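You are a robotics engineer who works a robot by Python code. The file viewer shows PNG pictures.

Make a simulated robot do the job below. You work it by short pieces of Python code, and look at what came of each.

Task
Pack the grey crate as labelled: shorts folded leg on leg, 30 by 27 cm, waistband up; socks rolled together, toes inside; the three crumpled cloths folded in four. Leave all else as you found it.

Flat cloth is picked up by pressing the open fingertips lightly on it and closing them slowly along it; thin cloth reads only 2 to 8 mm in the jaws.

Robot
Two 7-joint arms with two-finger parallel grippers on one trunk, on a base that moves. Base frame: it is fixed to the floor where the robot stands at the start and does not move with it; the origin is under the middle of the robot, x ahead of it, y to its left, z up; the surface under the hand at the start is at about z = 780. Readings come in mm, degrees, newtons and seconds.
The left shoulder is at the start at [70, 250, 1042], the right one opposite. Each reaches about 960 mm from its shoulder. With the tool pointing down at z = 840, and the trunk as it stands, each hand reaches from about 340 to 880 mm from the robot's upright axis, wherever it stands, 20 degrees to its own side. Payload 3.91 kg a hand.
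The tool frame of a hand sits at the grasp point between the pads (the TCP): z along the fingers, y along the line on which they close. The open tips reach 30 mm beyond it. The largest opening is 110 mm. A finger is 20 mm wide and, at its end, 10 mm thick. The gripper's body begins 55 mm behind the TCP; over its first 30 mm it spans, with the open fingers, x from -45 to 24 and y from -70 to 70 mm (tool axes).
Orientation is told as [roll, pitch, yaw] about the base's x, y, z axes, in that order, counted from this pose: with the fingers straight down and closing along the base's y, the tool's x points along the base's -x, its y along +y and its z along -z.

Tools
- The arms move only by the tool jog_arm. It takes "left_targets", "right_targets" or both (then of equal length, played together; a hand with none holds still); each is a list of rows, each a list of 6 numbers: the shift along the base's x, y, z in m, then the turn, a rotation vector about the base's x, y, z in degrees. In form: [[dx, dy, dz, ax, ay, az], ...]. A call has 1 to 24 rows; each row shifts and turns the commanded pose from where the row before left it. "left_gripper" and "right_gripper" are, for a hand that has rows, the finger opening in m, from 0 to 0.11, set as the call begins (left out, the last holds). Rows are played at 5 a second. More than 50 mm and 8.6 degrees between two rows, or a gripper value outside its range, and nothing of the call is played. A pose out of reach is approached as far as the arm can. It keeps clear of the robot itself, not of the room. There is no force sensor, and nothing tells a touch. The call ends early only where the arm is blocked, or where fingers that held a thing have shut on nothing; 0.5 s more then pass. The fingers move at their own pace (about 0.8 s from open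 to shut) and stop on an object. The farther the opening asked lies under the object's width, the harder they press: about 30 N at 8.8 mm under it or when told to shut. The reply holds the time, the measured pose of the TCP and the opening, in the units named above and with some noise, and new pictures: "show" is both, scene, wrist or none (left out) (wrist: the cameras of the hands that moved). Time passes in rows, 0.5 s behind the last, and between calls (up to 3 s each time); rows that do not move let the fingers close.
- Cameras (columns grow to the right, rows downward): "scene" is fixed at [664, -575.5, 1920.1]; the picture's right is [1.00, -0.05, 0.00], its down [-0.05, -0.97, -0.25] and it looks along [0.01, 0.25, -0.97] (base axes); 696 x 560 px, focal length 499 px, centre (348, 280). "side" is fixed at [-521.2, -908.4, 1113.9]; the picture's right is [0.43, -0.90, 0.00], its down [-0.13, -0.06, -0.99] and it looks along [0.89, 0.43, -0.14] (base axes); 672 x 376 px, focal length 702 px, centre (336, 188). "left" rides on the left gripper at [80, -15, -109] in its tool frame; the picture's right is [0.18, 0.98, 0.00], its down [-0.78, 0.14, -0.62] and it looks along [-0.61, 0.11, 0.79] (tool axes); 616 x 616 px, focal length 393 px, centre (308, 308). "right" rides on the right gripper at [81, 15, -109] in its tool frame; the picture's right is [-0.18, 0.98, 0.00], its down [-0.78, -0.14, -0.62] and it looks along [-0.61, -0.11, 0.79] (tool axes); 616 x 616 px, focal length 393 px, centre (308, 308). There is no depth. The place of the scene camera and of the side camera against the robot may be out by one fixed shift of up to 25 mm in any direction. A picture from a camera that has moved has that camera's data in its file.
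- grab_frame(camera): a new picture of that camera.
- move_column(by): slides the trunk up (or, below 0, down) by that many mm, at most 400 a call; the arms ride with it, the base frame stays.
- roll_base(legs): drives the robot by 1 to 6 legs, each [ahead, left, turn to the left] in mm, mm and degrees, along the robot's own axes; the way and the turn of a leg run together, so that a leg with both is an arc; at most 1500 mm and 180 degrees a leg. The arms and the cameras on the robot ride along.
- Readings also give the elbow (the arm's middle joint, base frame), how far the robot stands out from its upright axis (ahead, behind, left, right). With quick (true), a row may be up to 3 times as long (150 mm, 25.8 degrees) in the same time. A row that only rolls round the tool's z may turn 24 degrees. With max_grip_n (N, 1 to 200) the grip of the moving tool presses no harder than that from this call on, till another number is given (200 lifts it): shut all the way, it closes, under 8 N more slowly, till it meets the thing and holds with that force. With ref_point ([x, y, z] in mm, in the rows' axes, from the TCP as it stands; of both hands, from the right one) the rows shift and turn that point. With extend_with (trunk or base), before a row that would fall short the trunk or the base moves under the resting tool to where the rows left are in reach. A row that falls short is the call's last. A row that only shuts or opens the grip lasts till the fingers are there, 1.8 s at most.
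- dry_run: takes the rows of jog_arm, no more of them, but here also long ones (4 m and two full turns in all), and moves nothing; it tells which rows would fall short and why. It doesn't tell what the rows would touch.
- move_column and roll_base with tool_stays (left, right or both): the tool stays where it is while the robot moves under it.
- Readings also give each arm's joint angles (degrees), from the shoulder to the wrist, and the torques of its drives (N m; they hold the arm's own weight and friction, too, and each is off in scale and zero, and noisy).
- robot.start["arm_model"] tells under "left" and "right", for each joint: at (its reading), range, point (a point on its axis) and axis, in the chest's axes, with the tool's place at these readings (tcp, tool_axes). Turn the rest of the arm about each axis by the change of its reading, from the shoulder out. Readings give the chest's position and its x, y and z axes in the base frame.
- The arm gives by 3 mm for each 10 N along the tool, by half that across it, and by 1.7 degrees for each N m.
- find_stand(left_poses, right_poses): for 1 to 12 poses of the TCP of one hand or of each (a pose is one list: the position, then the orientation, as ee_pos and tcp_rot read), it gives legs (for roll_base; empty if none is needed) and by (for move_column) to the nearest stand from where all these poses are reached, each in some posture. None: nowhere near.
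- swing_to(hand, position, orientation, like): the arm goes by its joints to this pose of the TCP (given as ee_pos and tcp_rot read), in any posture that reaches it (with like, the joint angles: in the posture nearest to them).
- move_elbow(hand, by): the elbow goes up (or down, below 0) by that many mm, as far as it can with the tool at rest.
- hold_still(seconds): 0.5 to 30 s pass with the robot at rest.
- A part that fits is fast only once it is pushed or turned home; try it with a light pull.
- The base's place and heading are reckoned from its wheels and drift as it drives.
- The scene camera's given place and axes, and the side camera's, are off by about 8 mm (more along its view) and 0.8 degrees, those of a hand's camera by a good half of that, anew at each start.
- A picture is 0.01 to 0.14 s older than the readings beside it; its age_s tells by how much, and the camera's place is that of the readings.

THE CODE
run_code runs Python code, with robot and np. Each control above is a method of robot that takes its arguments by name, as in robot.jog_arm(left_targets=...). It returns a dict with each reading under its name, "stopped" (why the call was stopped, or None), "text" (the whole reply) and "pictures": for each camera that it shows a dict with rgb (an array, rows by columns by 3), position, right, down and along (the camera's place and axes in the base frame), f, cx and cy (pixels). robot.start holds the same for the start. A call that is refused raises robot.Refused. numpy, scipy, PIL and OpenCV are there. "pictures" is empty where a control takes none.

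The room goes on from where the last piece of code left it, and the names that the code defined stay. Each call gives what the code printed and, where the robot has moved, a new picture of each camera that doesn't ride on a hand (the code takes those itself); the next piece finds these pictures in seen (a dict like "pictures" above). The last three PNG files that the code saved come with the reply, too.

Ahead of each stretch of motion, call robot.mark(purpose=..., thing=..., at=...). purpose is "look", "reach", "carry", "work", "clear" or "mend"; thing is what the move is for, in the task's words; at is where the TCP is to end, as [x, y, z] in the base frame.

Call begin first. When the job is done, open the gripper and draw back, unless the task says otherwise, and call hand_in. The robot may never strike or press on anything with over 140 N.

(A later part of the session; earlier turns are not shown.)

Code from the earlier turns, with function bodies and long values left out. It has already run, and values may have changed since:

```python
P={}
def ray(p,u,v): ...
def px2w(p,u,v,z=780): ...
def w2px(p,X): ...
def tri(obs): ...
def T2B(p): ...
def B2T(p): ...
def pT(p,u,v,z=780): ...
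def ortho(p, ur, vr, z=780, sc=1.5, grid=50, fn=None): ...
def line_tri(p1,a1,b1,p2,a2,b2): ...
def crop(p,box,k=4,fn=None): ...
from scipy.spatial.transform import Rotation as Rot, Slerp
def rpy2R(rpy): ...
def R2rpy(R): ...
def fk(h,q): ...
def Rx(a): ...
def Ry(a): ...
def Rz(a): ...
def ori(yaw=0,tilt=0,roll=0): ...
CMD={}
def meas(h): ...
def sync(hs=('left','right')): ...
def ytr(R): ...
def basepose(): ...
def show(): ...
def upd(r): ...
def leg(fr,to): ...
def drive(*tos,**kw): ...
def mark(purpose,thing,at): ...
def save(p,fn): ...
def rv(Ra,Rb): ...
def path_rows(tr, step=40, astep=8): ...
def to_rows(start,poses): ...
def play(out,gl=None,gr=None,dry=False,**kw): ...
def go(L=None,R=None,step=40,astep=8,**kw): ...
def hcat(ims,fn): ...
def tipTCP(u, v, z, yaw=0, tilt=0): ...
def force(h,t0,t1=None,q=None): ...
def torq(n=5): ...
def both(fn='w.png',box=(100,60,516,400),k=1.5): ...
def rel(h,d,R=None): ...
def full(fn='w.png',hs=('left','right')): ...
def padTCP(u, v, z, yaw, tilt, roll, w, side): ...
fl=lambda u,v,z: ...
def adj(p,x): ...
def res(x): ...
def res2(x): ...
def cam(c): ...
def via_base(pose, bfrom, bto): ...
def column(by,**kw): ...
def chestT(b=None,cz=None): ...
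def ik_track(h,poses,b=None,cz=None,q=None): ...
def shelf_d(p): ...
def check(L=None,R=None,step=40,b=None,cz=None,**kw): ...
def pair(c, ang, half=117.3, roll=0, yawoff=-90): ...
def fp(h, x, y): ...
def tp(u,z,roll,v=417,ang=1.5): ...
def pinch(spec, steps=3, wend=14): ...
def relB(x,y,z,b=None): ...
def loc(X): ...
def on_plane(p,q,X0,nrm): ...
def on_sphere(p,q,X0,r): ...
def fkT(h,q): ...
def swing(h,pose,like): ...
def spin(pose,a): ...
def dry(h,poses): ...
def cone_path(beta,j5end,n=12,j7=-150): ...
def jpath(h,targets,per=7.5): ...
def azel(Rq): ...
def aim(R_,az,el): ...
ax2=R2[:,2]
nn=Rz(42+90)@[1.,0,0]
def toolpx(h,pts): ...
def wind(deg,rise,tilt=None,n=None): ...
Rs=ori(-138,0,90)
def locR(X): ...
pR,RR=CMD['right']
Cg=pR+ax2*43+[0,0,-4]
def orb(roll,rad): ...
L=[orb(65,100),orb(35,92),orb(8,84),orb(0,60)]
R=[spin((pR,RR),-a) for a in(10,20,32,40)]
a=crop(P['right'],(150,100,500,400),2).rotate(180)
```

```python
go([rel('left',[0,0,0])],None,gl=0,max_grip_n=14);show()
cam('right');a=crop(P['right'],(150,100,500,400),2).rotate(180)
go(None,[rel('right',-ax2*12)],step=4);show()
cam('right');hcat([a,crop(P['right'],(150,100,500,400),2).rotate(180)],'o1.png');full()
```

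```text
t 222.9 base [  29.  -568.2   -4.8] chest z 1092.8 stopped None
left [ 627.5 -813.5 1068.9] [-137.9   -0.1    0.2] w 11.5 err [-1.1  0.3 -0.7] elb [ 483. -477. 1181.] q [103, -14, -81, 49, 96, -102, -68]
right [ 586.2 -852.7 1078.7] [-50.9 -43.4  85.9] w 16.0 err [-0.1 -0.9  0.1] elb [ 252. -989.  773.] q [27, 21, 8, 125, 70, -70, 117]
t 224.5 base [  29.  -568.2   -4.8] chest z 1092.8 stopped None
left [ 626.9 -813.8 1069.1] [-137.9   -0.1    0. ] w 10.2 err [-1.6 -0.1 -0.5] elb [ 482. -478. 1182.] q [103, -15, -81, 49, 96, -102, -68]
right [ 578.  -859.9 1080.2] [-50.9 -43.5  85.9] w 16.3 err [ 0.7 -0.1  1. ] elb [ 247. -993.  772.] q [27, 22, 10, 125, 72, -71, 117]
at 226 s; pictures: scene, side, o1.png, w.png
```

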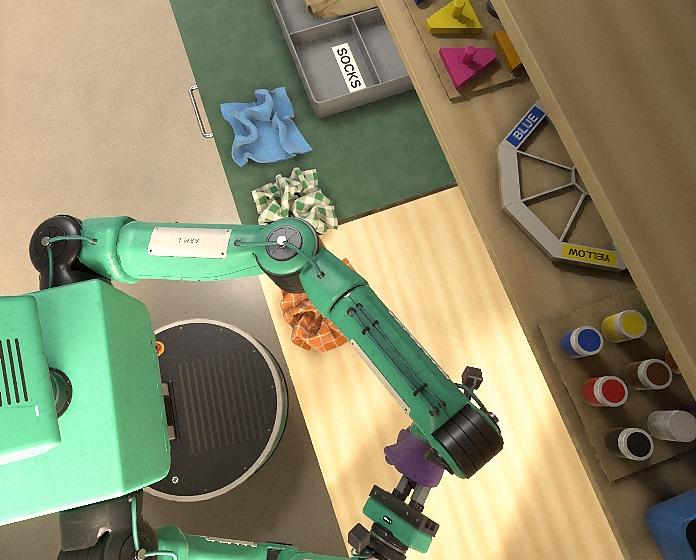

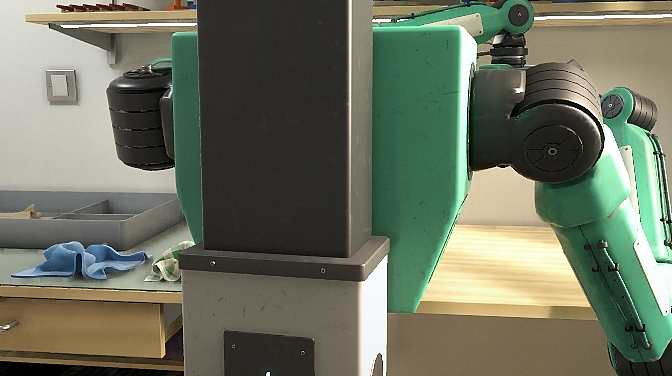

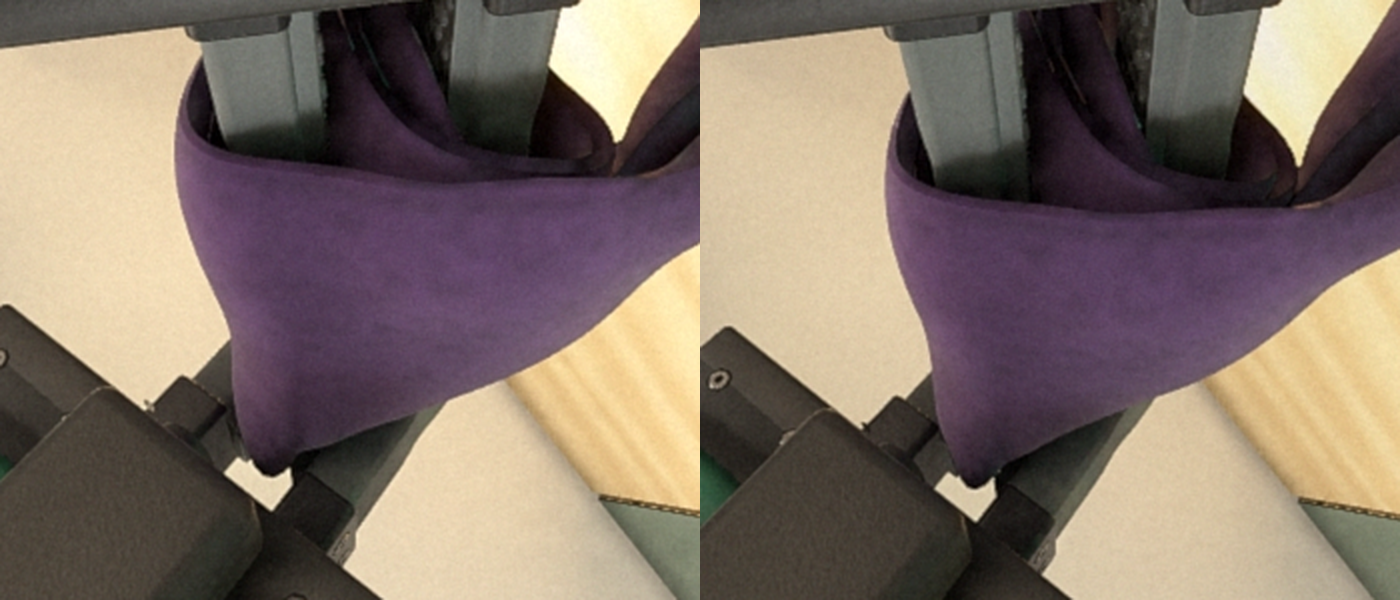

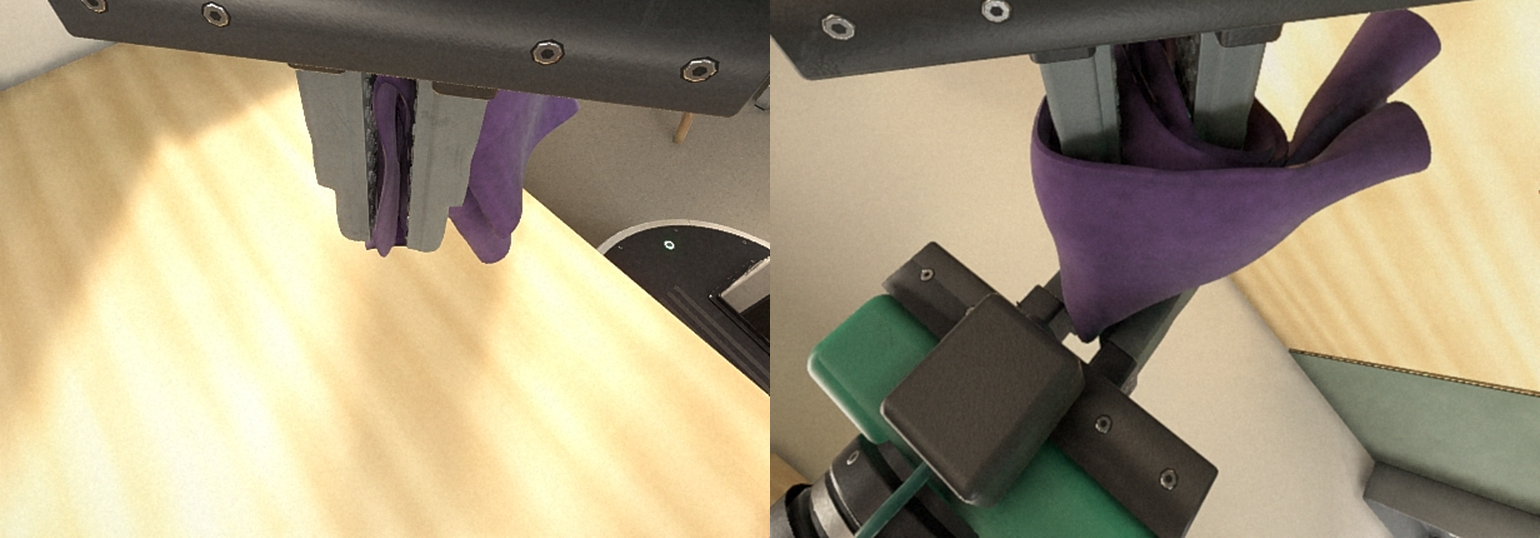

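```python
go(None,[rel('right',-ax2*22)],step=5);show()
cam('right');a=crop(P['right'],(150,60,500,400),2).rotate(180)
go(None,[rel('right',-ax2*55)],step=10);show()
cam('right');hcat([a,crop(P['right'],(150,60,500,400),2).rotate(180)],'o1.png');full()
```

```text
t 230.3 base [  29.  -568.2   -4.8] chest z 1092.8 stopped None
left [ 626.9 -813.8 1068.9] [-137.9   -0.1    0. ] w 10.1 err [-1.6 -0.1 -0.7] elb [ 482. -477. 1181.] q [103, -15, -81, 49, 96, -102, -68]
right [ 561.5 -875.1 1080.8] [-51.  -43.5  85.9] w 16.3 err [ 0.5 -0.6  0.4] elb [  234. -1003.   771.] q [25, 24, 13, 127, 75, -72, 117]
t 232.2 base [  29.  -568.2   -4.8] chest z 1091.9 stopped None
left [ 626.7 -813.9 1069. ] [-137.9   -0.2    0. ] w 10.1 err [-1.9 -0.2 -0.6] elb [ 482. -478. 1181.] q [103, -15, -81, 49, 96, -102, -68]
right [ 520.5 -911.5 1083.5] [-51.  -43.5  85.9] w 16.3 err [ 0.2 -0.2  0.2] elb [  204. -1021.   768.] q [21, 26, 22, 130, 82, -75, 116]
at 233 s; pictures: scene, side, o1.png, w.png
```

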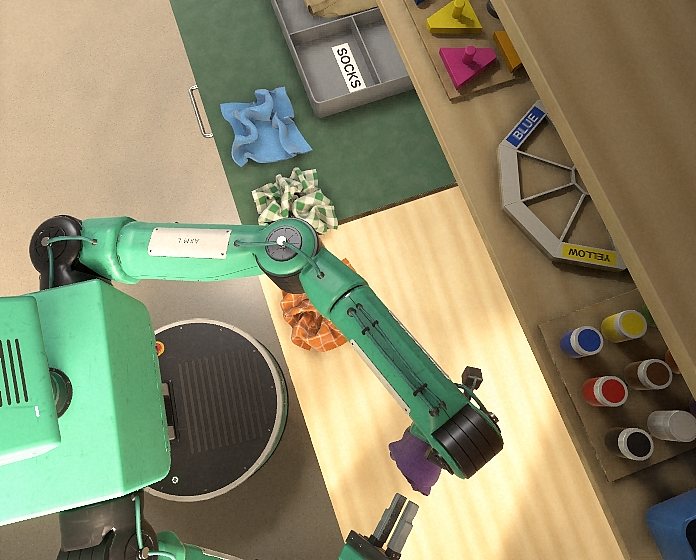

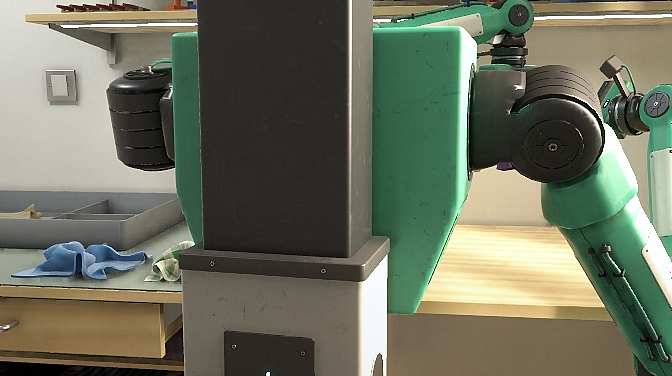

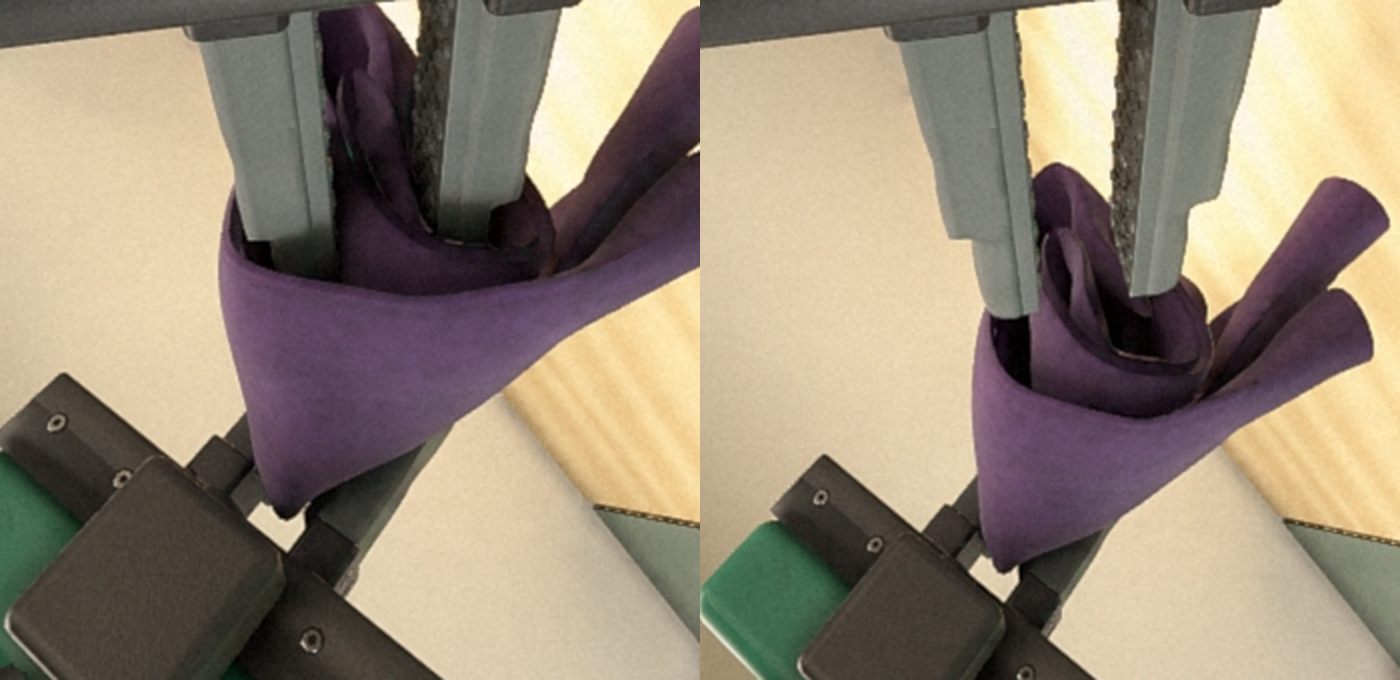

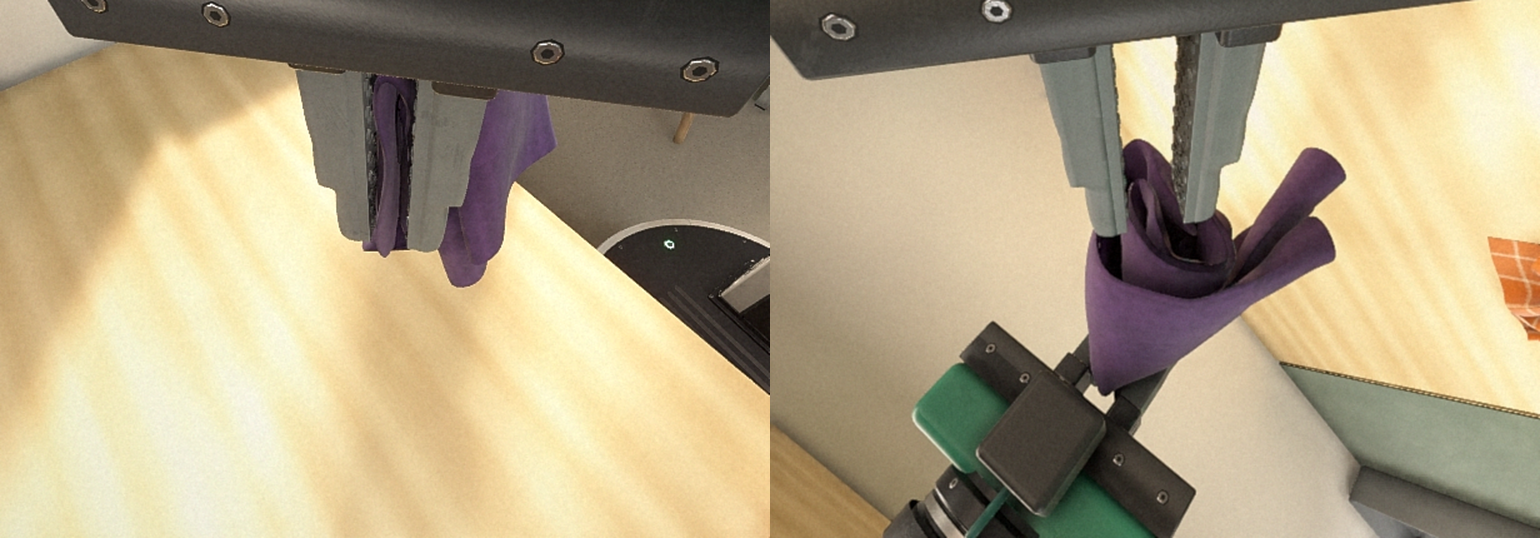

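```python
scp=cam('scene');sdp=cam('side')
hcat([crop(scp,(370,410,470,520),7),crop(P['right'],(140,100,380,340),3).rotate(180)],'o1.png')
pL=meas('left')[0]
def locL(X): X=np.array(X)-pL;return np.array([X@ax2,X@nn,X[2]])
for n_,a,b in(('core tip',(428,495),(1140,142)),('outer cuff',(391,452),(1332,250)),('outer edge top',(419,478),(1095,265))):
    X,e=tri([(scp,*a),(P['right'],*fp('right',*b))]);print(n_,locL(B2T(X)),e)
```

```text
core tip [-98.9 -32.6 -15.3] [array([-1.1, -1.2]), array([4.2, 2.5])]
outer cuff [-70.2  50.1 -35.2] [array([-2. , -0.9]), array([7.2, 2.8])]
outer edge top [-86.1  -7.5  31.7] [array([3.1, 3.4]), array([-12.3,  -7.3])]
at 233 s; pictures: o1.png
```

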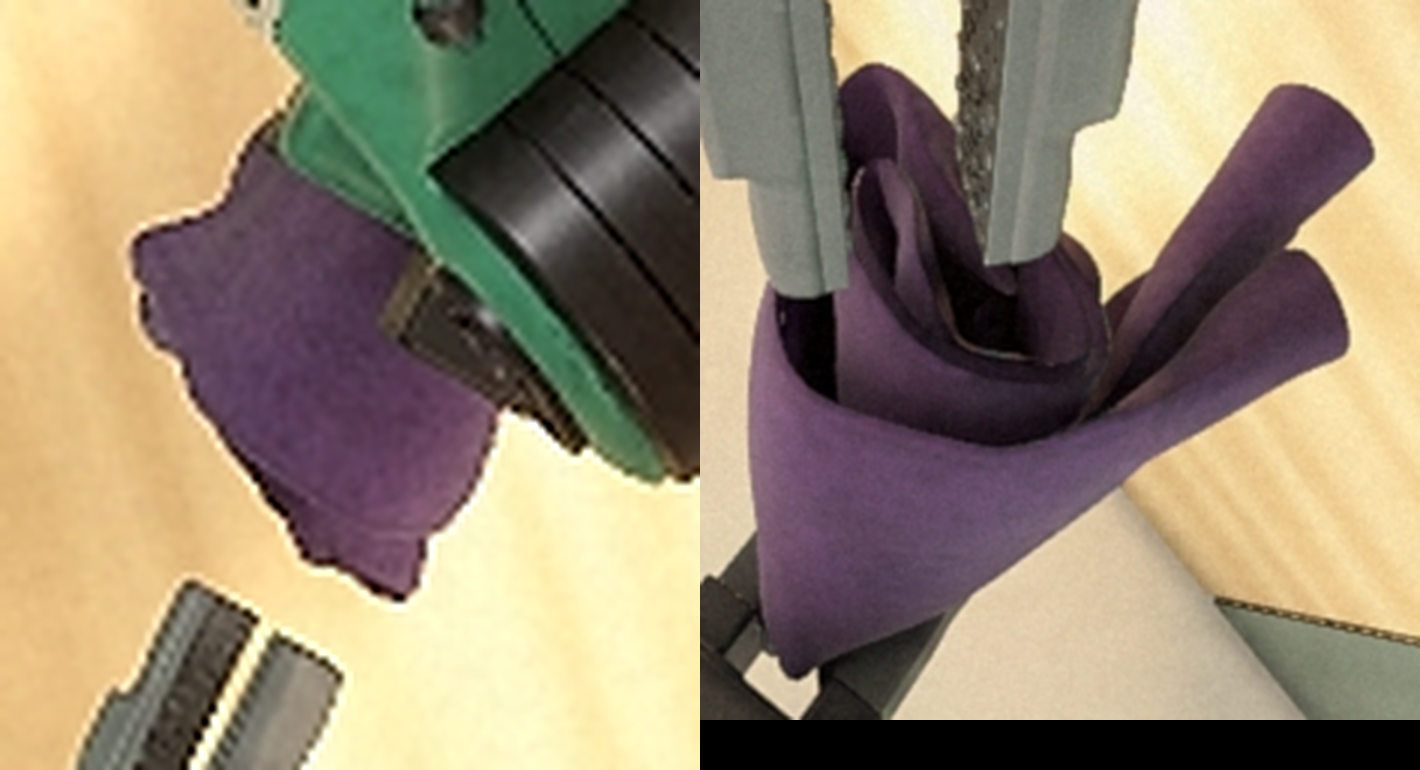

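```python
B=(30,-200,0);b=basepose()
Lh=via_base(([790,55,945],ori(-180,0)),b,B)
mark('carry','socks',[790,55,945])
r=upd(robot.move_elbow(hand='right',by=230));sync(['right']);show()
Rh=via_base(([500,-420,990],ori(0,0)),b,B)
pl,Rl=CMD['left'];pr,Rr=CMD['right']
L=[(pl*.7+Lh[0]*.3+[-35,0,-15],ori(-150,0)),Lh]
r_=rv(Rr,Rh[1]);print(np.degrees(r_))
R=[(pr*.7+Rh[0]*.3+[0,-20,0],Rot.from_rotvec(r_*.3).as_matrix()@Rr),Rh]
check(L,R)
```

```text
t 234.8 base [  29.  -568.2   -4.8] chest z 1091.7 stopped None
left [ 627.1 -813.7 1068.8] [-137.9   -0.1    0. ] w 10.1 err [-1.5  0.1 -0.8] elb [ 482. -477. 1181.] q [103, -15, -81, 49, 96, -102, -68]
right [ 521.4 -911.9 1083.5] [-50.7 -43.4  85.9] w 16.3 err [0. 0. 0.] elb [   68. -1209.   987.] q [3, 74, 7, 129, 110, -23, 109]
[-93.9   7.6  68.1]
left n 16 ikerr 0 shelf: elb 254 wr 89 cam 105 | elb vmin -454 zmin 1102 cam zmin 1054 end [ 494. -183. 1102.] | lim [69. 12. 62. 51. 69. 13. 22.] q [  91.   28.  -85.   59.   88.  -95. -150.]
right n 16 ikerr 0 shelf: elb 483 wr 274 cam 359 | elb vmin -1210 zmin 977 cam zmin 1099 end [  334. -1118.  1003.] | lim [72. 68. 97. 17. 47. -3. 71.] q [  70.   45.  -50.  122.   91. -118.   72.]
dry 16 every row is in reach
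at 235 s; pictures: scene, side
```

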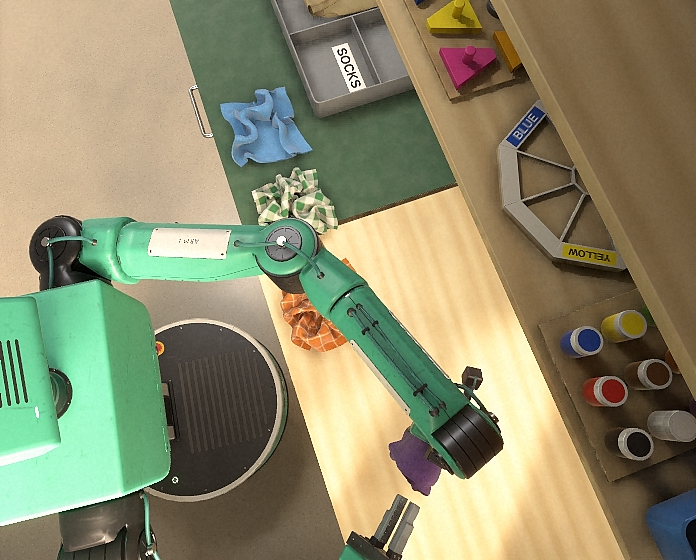

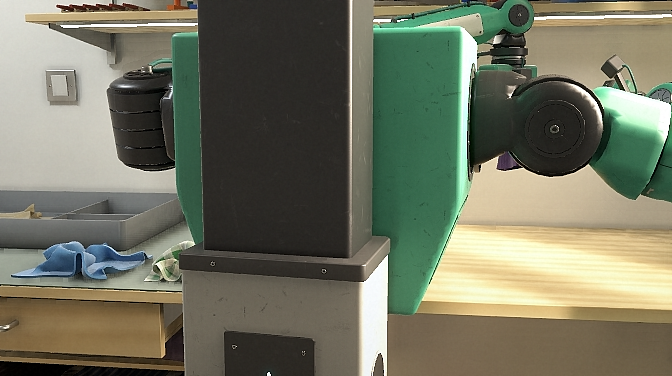

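```python
R[-1]=via_base(([520,-420,950],ori(0,0)),b,B)
go(L,R,gr=50,step=40,max_grip_n=14);show()
r=drive(B);show();full()
scp=cam('scene');hcat([crop(scp,(270,0,430,130),5),crop(cam('side'),(0,130,200,260),4)],'o1.png')
```

```text
t 239.4 base [  29.  -568.2   -4.8] chest z 1093.2 stopped None
left [ 806.9 -376.9  945.1] [175.4  -0.    0.2] w 9.1 err [-0.8  0.8  0.1] elb [ 493. -174. 1108.] q [92, 30, -87, 61, 90, -94, -148]
right [ 498.3 -827.5  950.6] [-4.5  0.3 -0.1] w 50.2 err [-0.6  0.9  0.6] elb [  321. -1136.  1033.] q [76, 49, -64, 120, 89, -107, 69]
t 244.0 base [  29.2 -205.2   -0.1] chest z 1093.3 stopped None
left [789.2  50.2 945. ] [-179.7   -0.     0.1] w 9.1 err [0. 0. 0.] elb [ 459.  228. 1108.] q [92, 30, -87, 61, 90, -94, -148]
right [ 520.8 -424.6  950.4] [ 0.4  0.3 -0. ] w 50.2 err [0. 0. 0.] elb [ 371. -745. 1033.] q [76, 49, -64, 120, 89, -107, 69]
at 245 s; pictures: scene, side, w.png, o1.png
```

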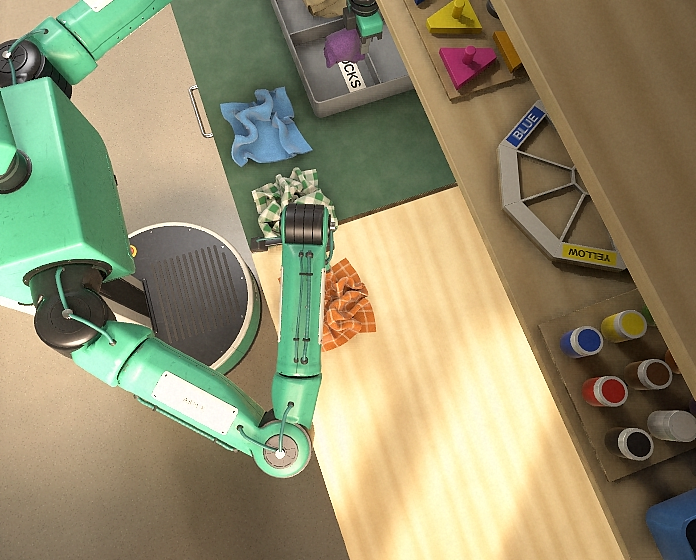

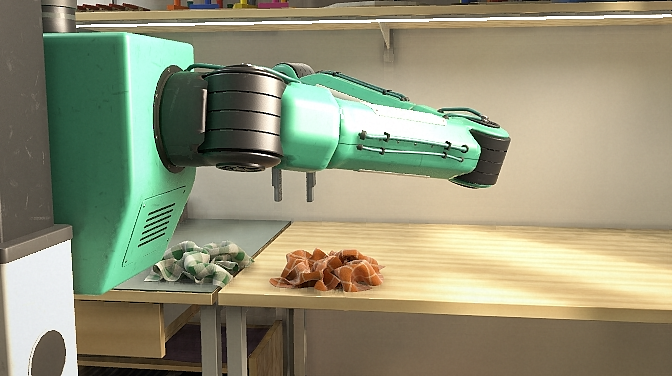

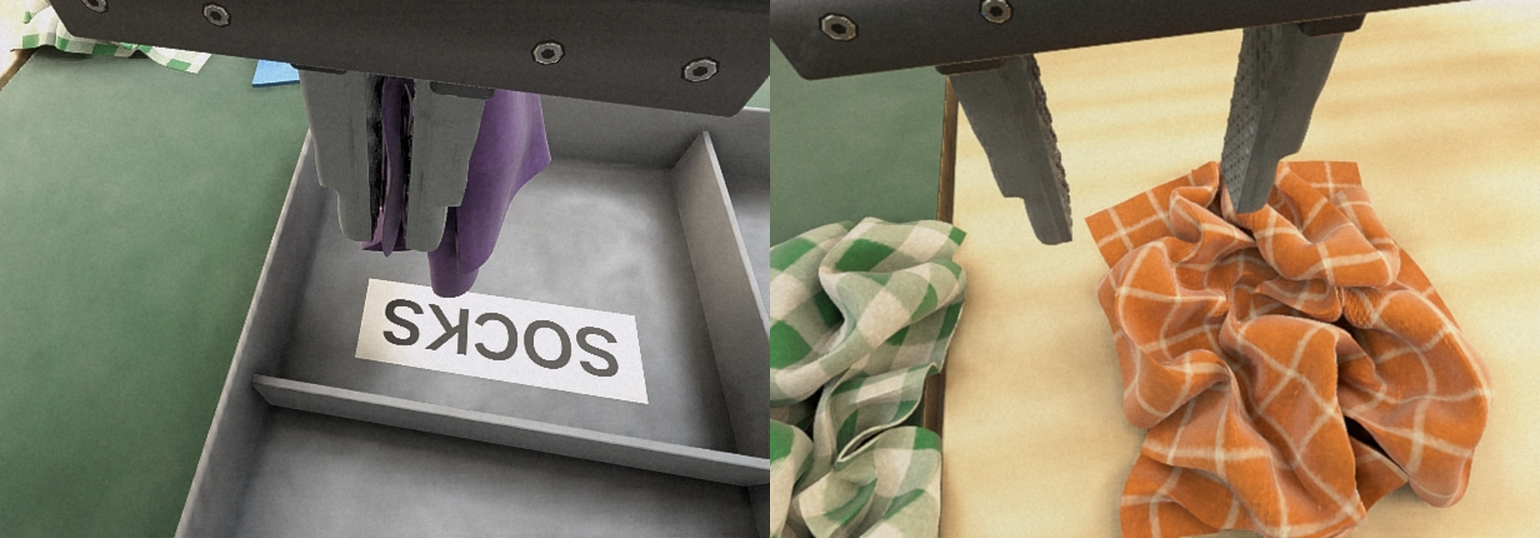

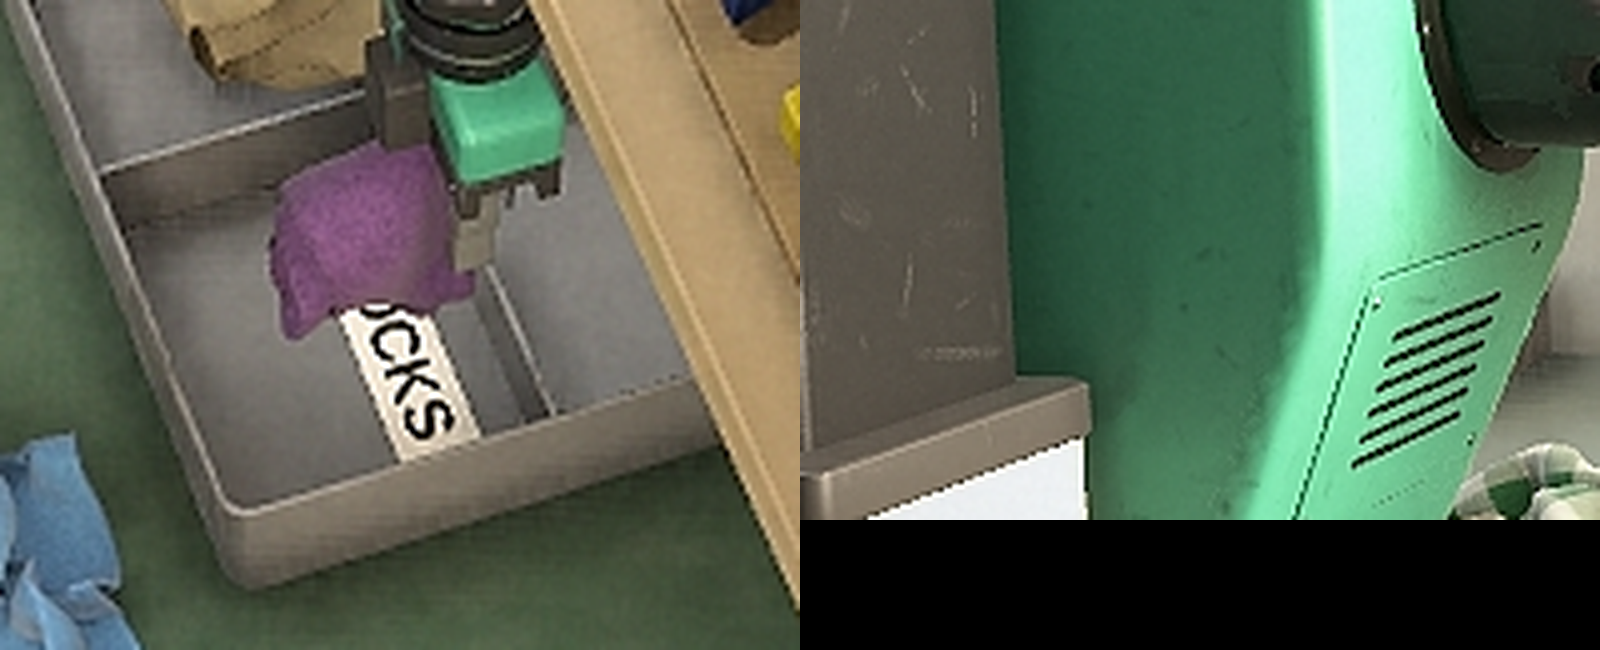

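```python
for n_,x,y,z in(('cross div right',255,380,833),('cross div left',765,460,833),('long div near',706,133,833),('right rim',270,255,847),('right rim2',180,535,847),('near floor',600,166,783),('tail inner',452,297,880),('outer cuff',550,160,900)):
    print(n_,pT(P['left'],*fp('left',x,y),z))
PCl=dict(P)
```

```text
cross div right [830.    2.3 833. ]
cross div left [821.6 202.7 833. ]
long div near [654.1 215.  833. ]
right rim [780.6  -5.2 847. ]
right rim2 [882.6  -1.6 847. ]
near floor [648.7 172.1 783. ]
tail inner [798.9  76.5 880. ]
outer cuff [745.5 107.2 900. ]
at 245 s; pictures: none, as the robot has not moved
```

```python
L=[([790,48,890],ori(-180,0,14)),([790,52,858],ori(-180,0,22)),([790,78,832],ori(-180,0,22),15),([790,108,820],ori(-180,0,18),15),([790,106,817],ori(-180,0,3),15)]
check(L,None)
mark('carry','socks',L[-1][0])
go(L,None,step=30,max_grip_n=14);show();full(hs=('left',))
scp=cam('scene');crop(scp,(280,10,410,130),6,'o1.png')
```

```text
left n 11 ikerr 0 shelf: elb 337 wr 156 cam 236 | elb vmin 230 zmin 1027 cam zmin 924 end [ 444.  243. 1045.] | lim [82. 53. 59. 51. 64. 25.  8.] q [  81.   33.  -88.   56.   88.  -83. -157.]
dry 11 every row is in reach
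t 248.1 base [  29.2 -205.1   -0.1] chest z 1093.2 stopped None
left [790.3 106.6 819.7] [179.9  -0.3   3.5] w 8.3 err [0.3 0.6 2.7] elb [ 441.  253. 1043.] q [81, 34, -86, 59, 87, -84, -156]
right [ 520.7 -422.5  950.9] [ 0.4  0.3 -0.1] w 50.2 err [-0.1  2.   0.5] elb [ 371. -745. 1033.] q [76, 49, -64, 120, 88, -107, 69]
at 249 s; pictures: scene, side, w.png, o1.png
```

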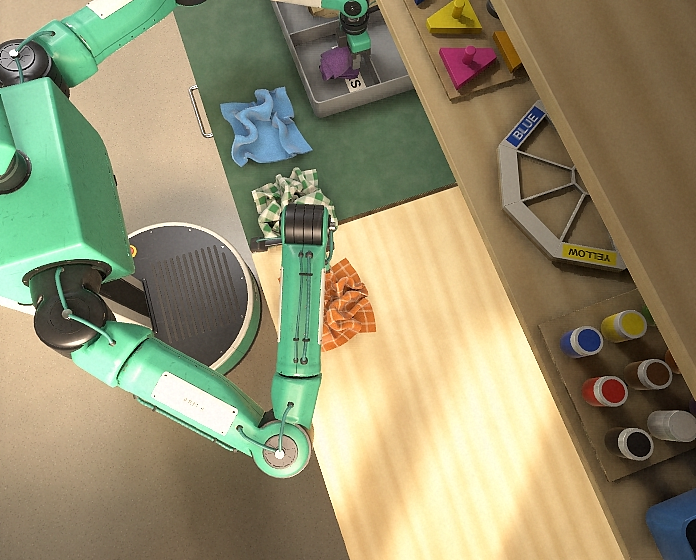

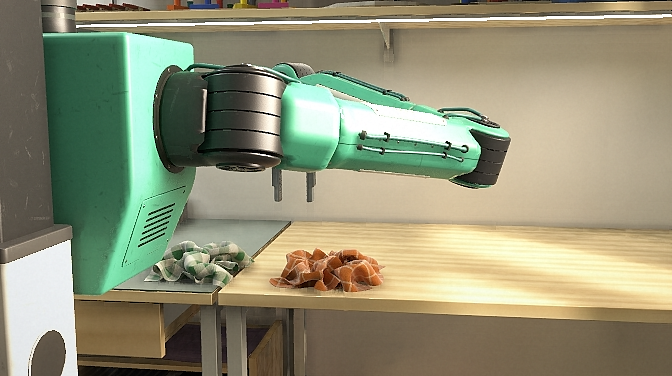

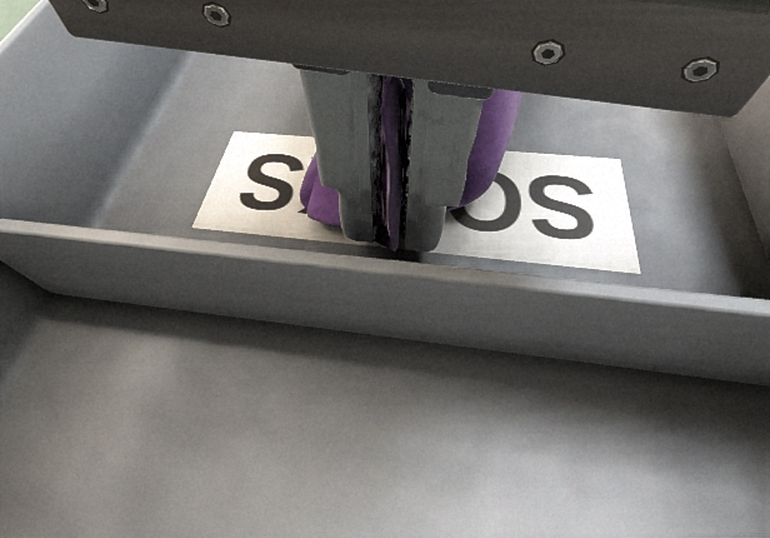

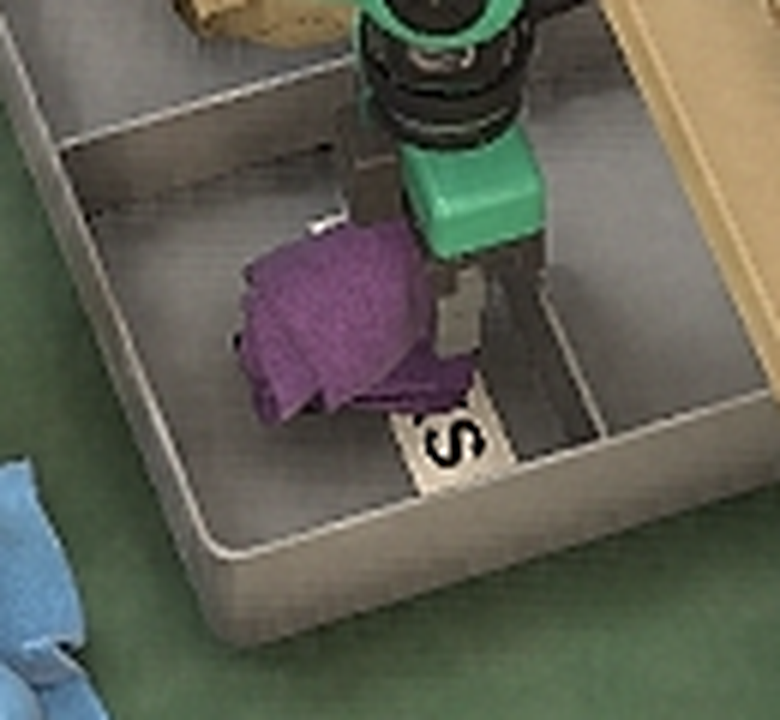

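```python
mark('clear','socks',[790,100,930])
go([rel('left',[0,0,4]),rel('left',[0,0,6]),rel('left',[4,0,45]),([785,100,935],ori(-178,0,0))],None,gl=70,step=30,max_grip_n=200);show();full(hs=('left',))
scp=cam('scene');crop(scp,(280,10,410,130),6,'o1.png')
```

```text
t 251.5 base [  29.3 -205.    -0.1] chest z 1092.6 stopped None
left [785.6 100.4 934.4] [-178.   -0.    0.] w 69.8 err [ 0.6  0.4 -0.6] elb [ 445.  254. 1098.] q [91, 35, -85, 62, 88, -94, -150]
right [ 521.  -422.2  950.9] [ 0.4  0.3 -0.1] w 50.2 err [0.2 2.3 0.5] elb [ 371. -745. 1033.] q [76, 49, -64, 120, 89, -107, 69]
at 252 s; pictures: scene, side, w.png, o1.png
```

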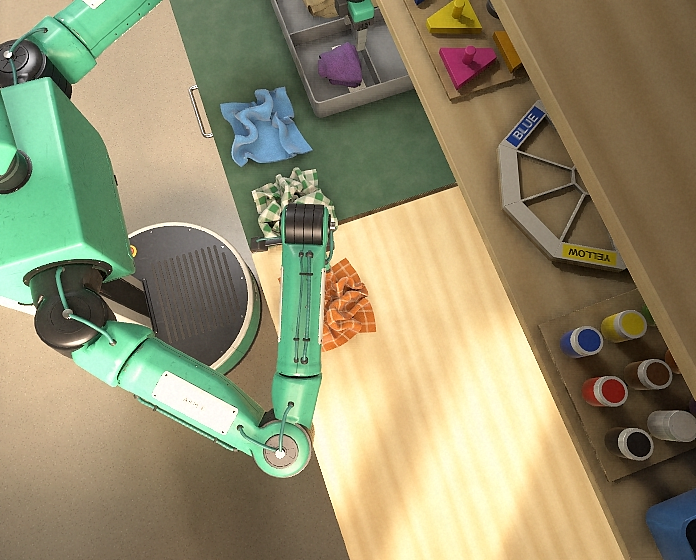

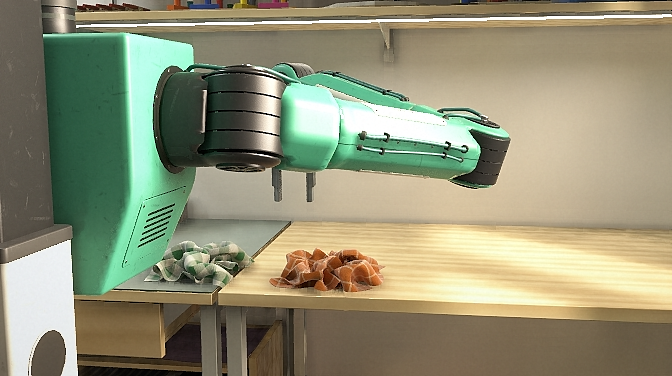

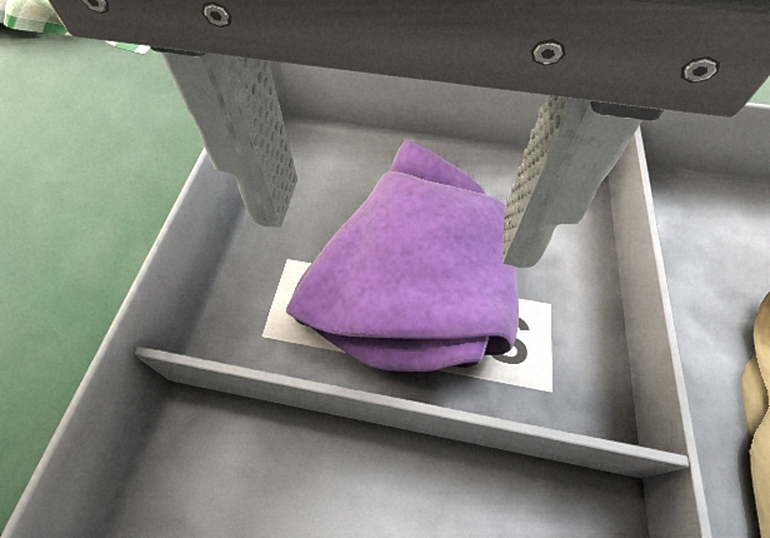

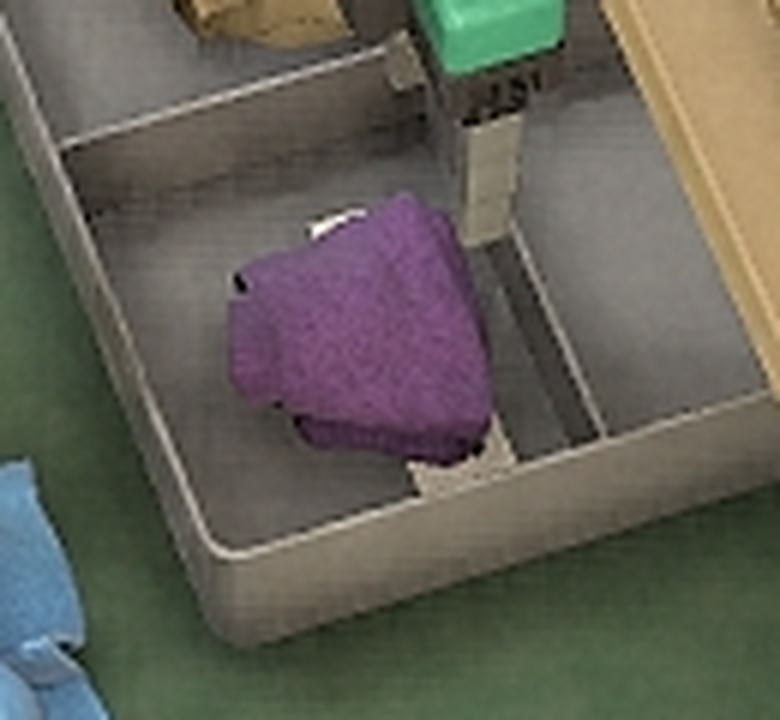

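```python
pl_=P['left']
off=None
for n_,a,b in(('crease corner',(280+488/6,10+425/6),(288,312)),('heel +v',(280+408/6,10+197/6),(517,325)),('core tip',(280+232/6,10+385/6),(405,142))):
    X,e=tri([(scp,*a),(pl_,*fp('left',*b))]);print(n_,B2T(X),e)
hcat([ortho(pl_,(640,840),(-10,220),z=815,sc=3.5),crop(pl_,(170,100,420,340),3).rotate(180)],'o1.png')
```

```text
crease corner [794.1  41.5 786.4] [array([-3.3, -1. ]), array([ 10.5, -10.4])]
heel +v [790.1 147.7 816.8] [array([-4.4, -3.6]), array([ 20.9, -14.9])]
core tip [691.   81.  813.6] [array([-3.3, -2.8]), array([11.6, -8.3])]
at 252 s; pictures: o1.png
```

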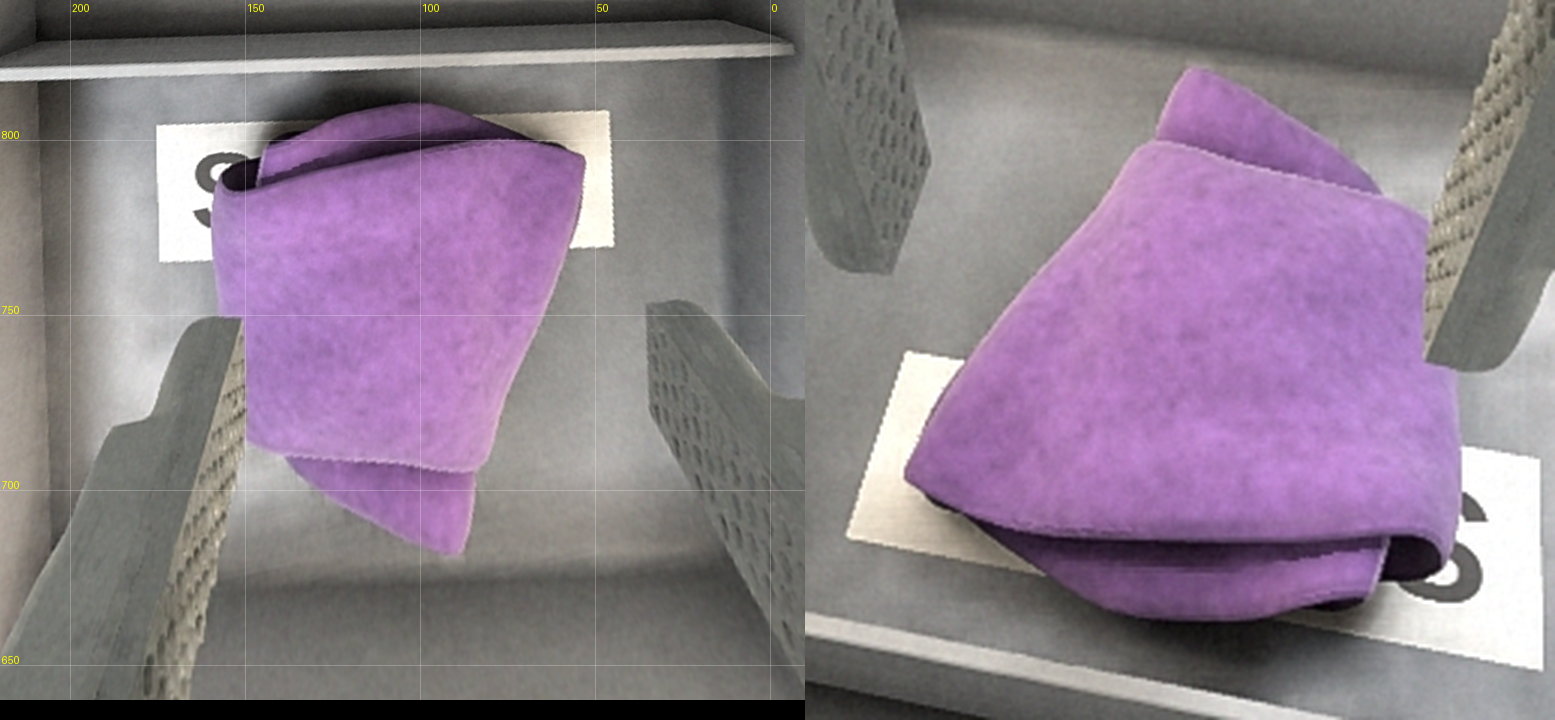

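```python
mark('work','socks',[764,109,821])
go([([764,109,880],ori(-180,0)),([764,109,821],ori(-180,0),20)],None,gl=110,step=35)
go([rel('left',[0,0,0])],None,gl=82)
go([rel('left',[0,0,0])]*4,None,gl=52);show();full('w0.png',hs=('left',))
mark('clear','socks',[775,105,935])
go([rel('left',[0,0,2]),rel('left',[0,0,5]),rel('left',[2,0,50]),([780,105,935],ori(-178,0,0))],None,gl=92,step=30);show();full(hs=('left',))
hcat([ortho(P['left'],(640,840),(-10,220),z=820,sc=3),crop(cam('scene'),(280,10,410,130),5)],'o1.png')
```

```text
t 255.3 base [  29.3 -205.    -0.1] chest z 1091.8 stopped None
left [763.9 109.4 820.4] [180.   -0.    0.3] w 52.3 err [-0.1  0.4 -0.6] elb [ 429.  274. 1047.] q [82, 38, -88, 67, 85, -85, -151]
right [ 520.9 -422.3  950.9] [ 0.4  0.3 -0.1] w 50.2 err [0.  2.3 0.5] elb [ 371. -745. 1032.] q [76, 49, -64, 120, 89, -107, 69]
t 257.1 base [  29.3 -205.    -0.1] chest z 1092.3 stopped None
left [780.9 104.6 934.6] [-178.2   -0.     0.3] w 92.3 err [ 0.9 -0.4 -0.4] elb [ 440.  261. 1098.] q [91, 36, -85, 63, 88, -94, -150]
right [ 520.9 -422.4  950.9] [ 0.4  0.3 -0.1] w 50.2 err [0.1 2.2 0.5] elb [ 371. -745. 1033.] q [76, 49, -64, 120, 89, -107, 69]
at 257 s; pictures: scene, side, w0.png, w.png, o1.png
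```

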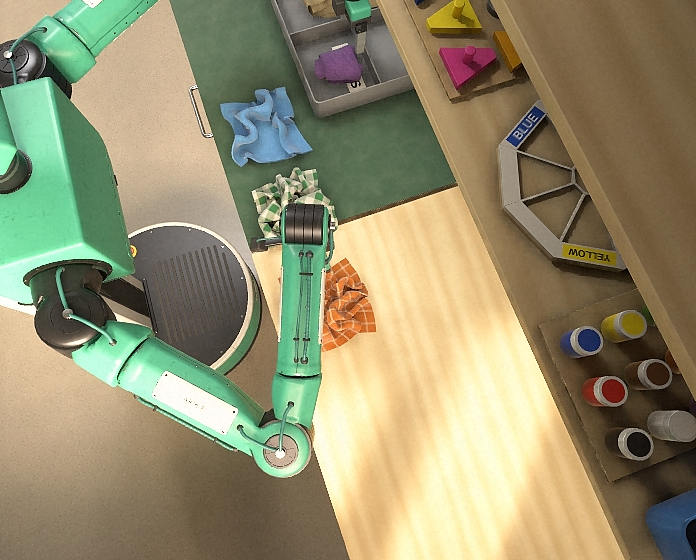

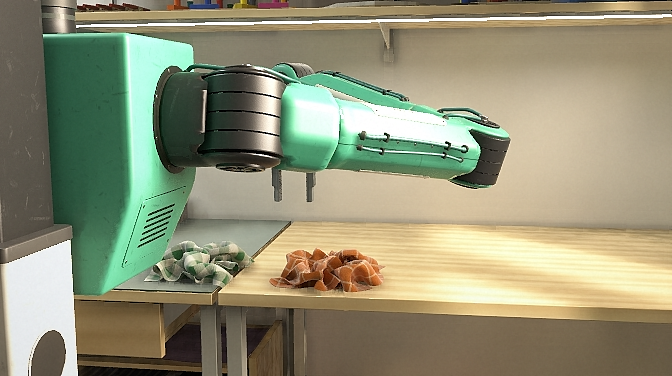

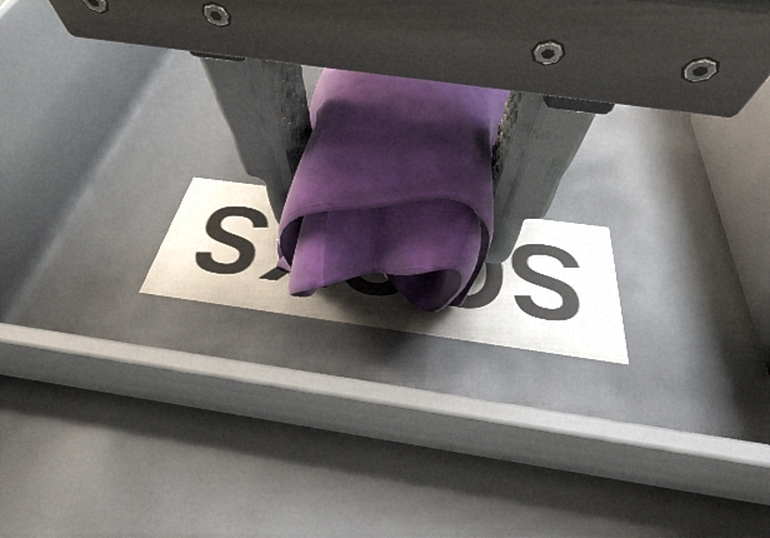

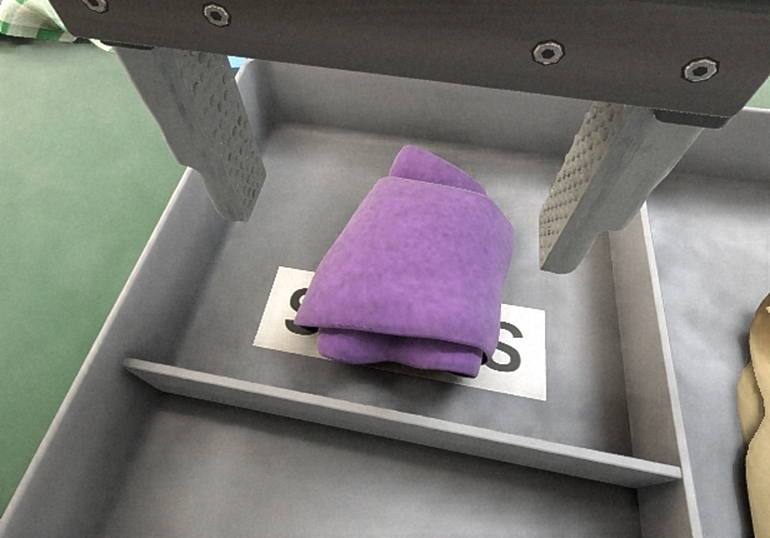

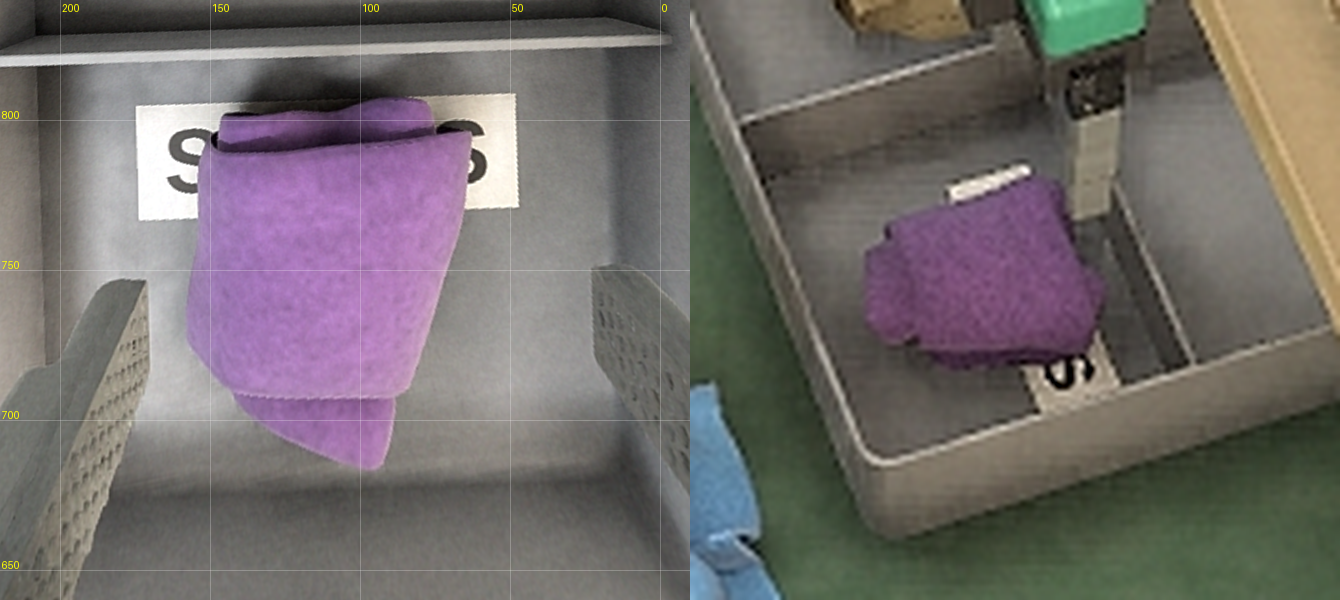

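```python
show()
p=cam('scene')
from PIL import Image
Image.fromarray(p['rgb']).resize((1392,1120),Image.BICUBIC).save('s.png')
```

```text
t 257.1 base [  29.3 -205.    -0.1] chest z 1092.3 stopped None
left [780.9 104.6 934.6] [-178.2   -0.     0.3] w 92.3 err [ 0.9 -0.4 -0.4] elb [ 440.  261. 1098.] q [91, 36, -85, 63, 88, -94, -150]
right [ 520.9 -422.4  950.9] [ 0.4  0.3 -0.1] w 50.2 err [0.1 2.2 0.5] elb [ 371. -745. 1033.] q [76, 49, -64, 120, 89, -107, 69]
at 257 s; pictures: s.png
```

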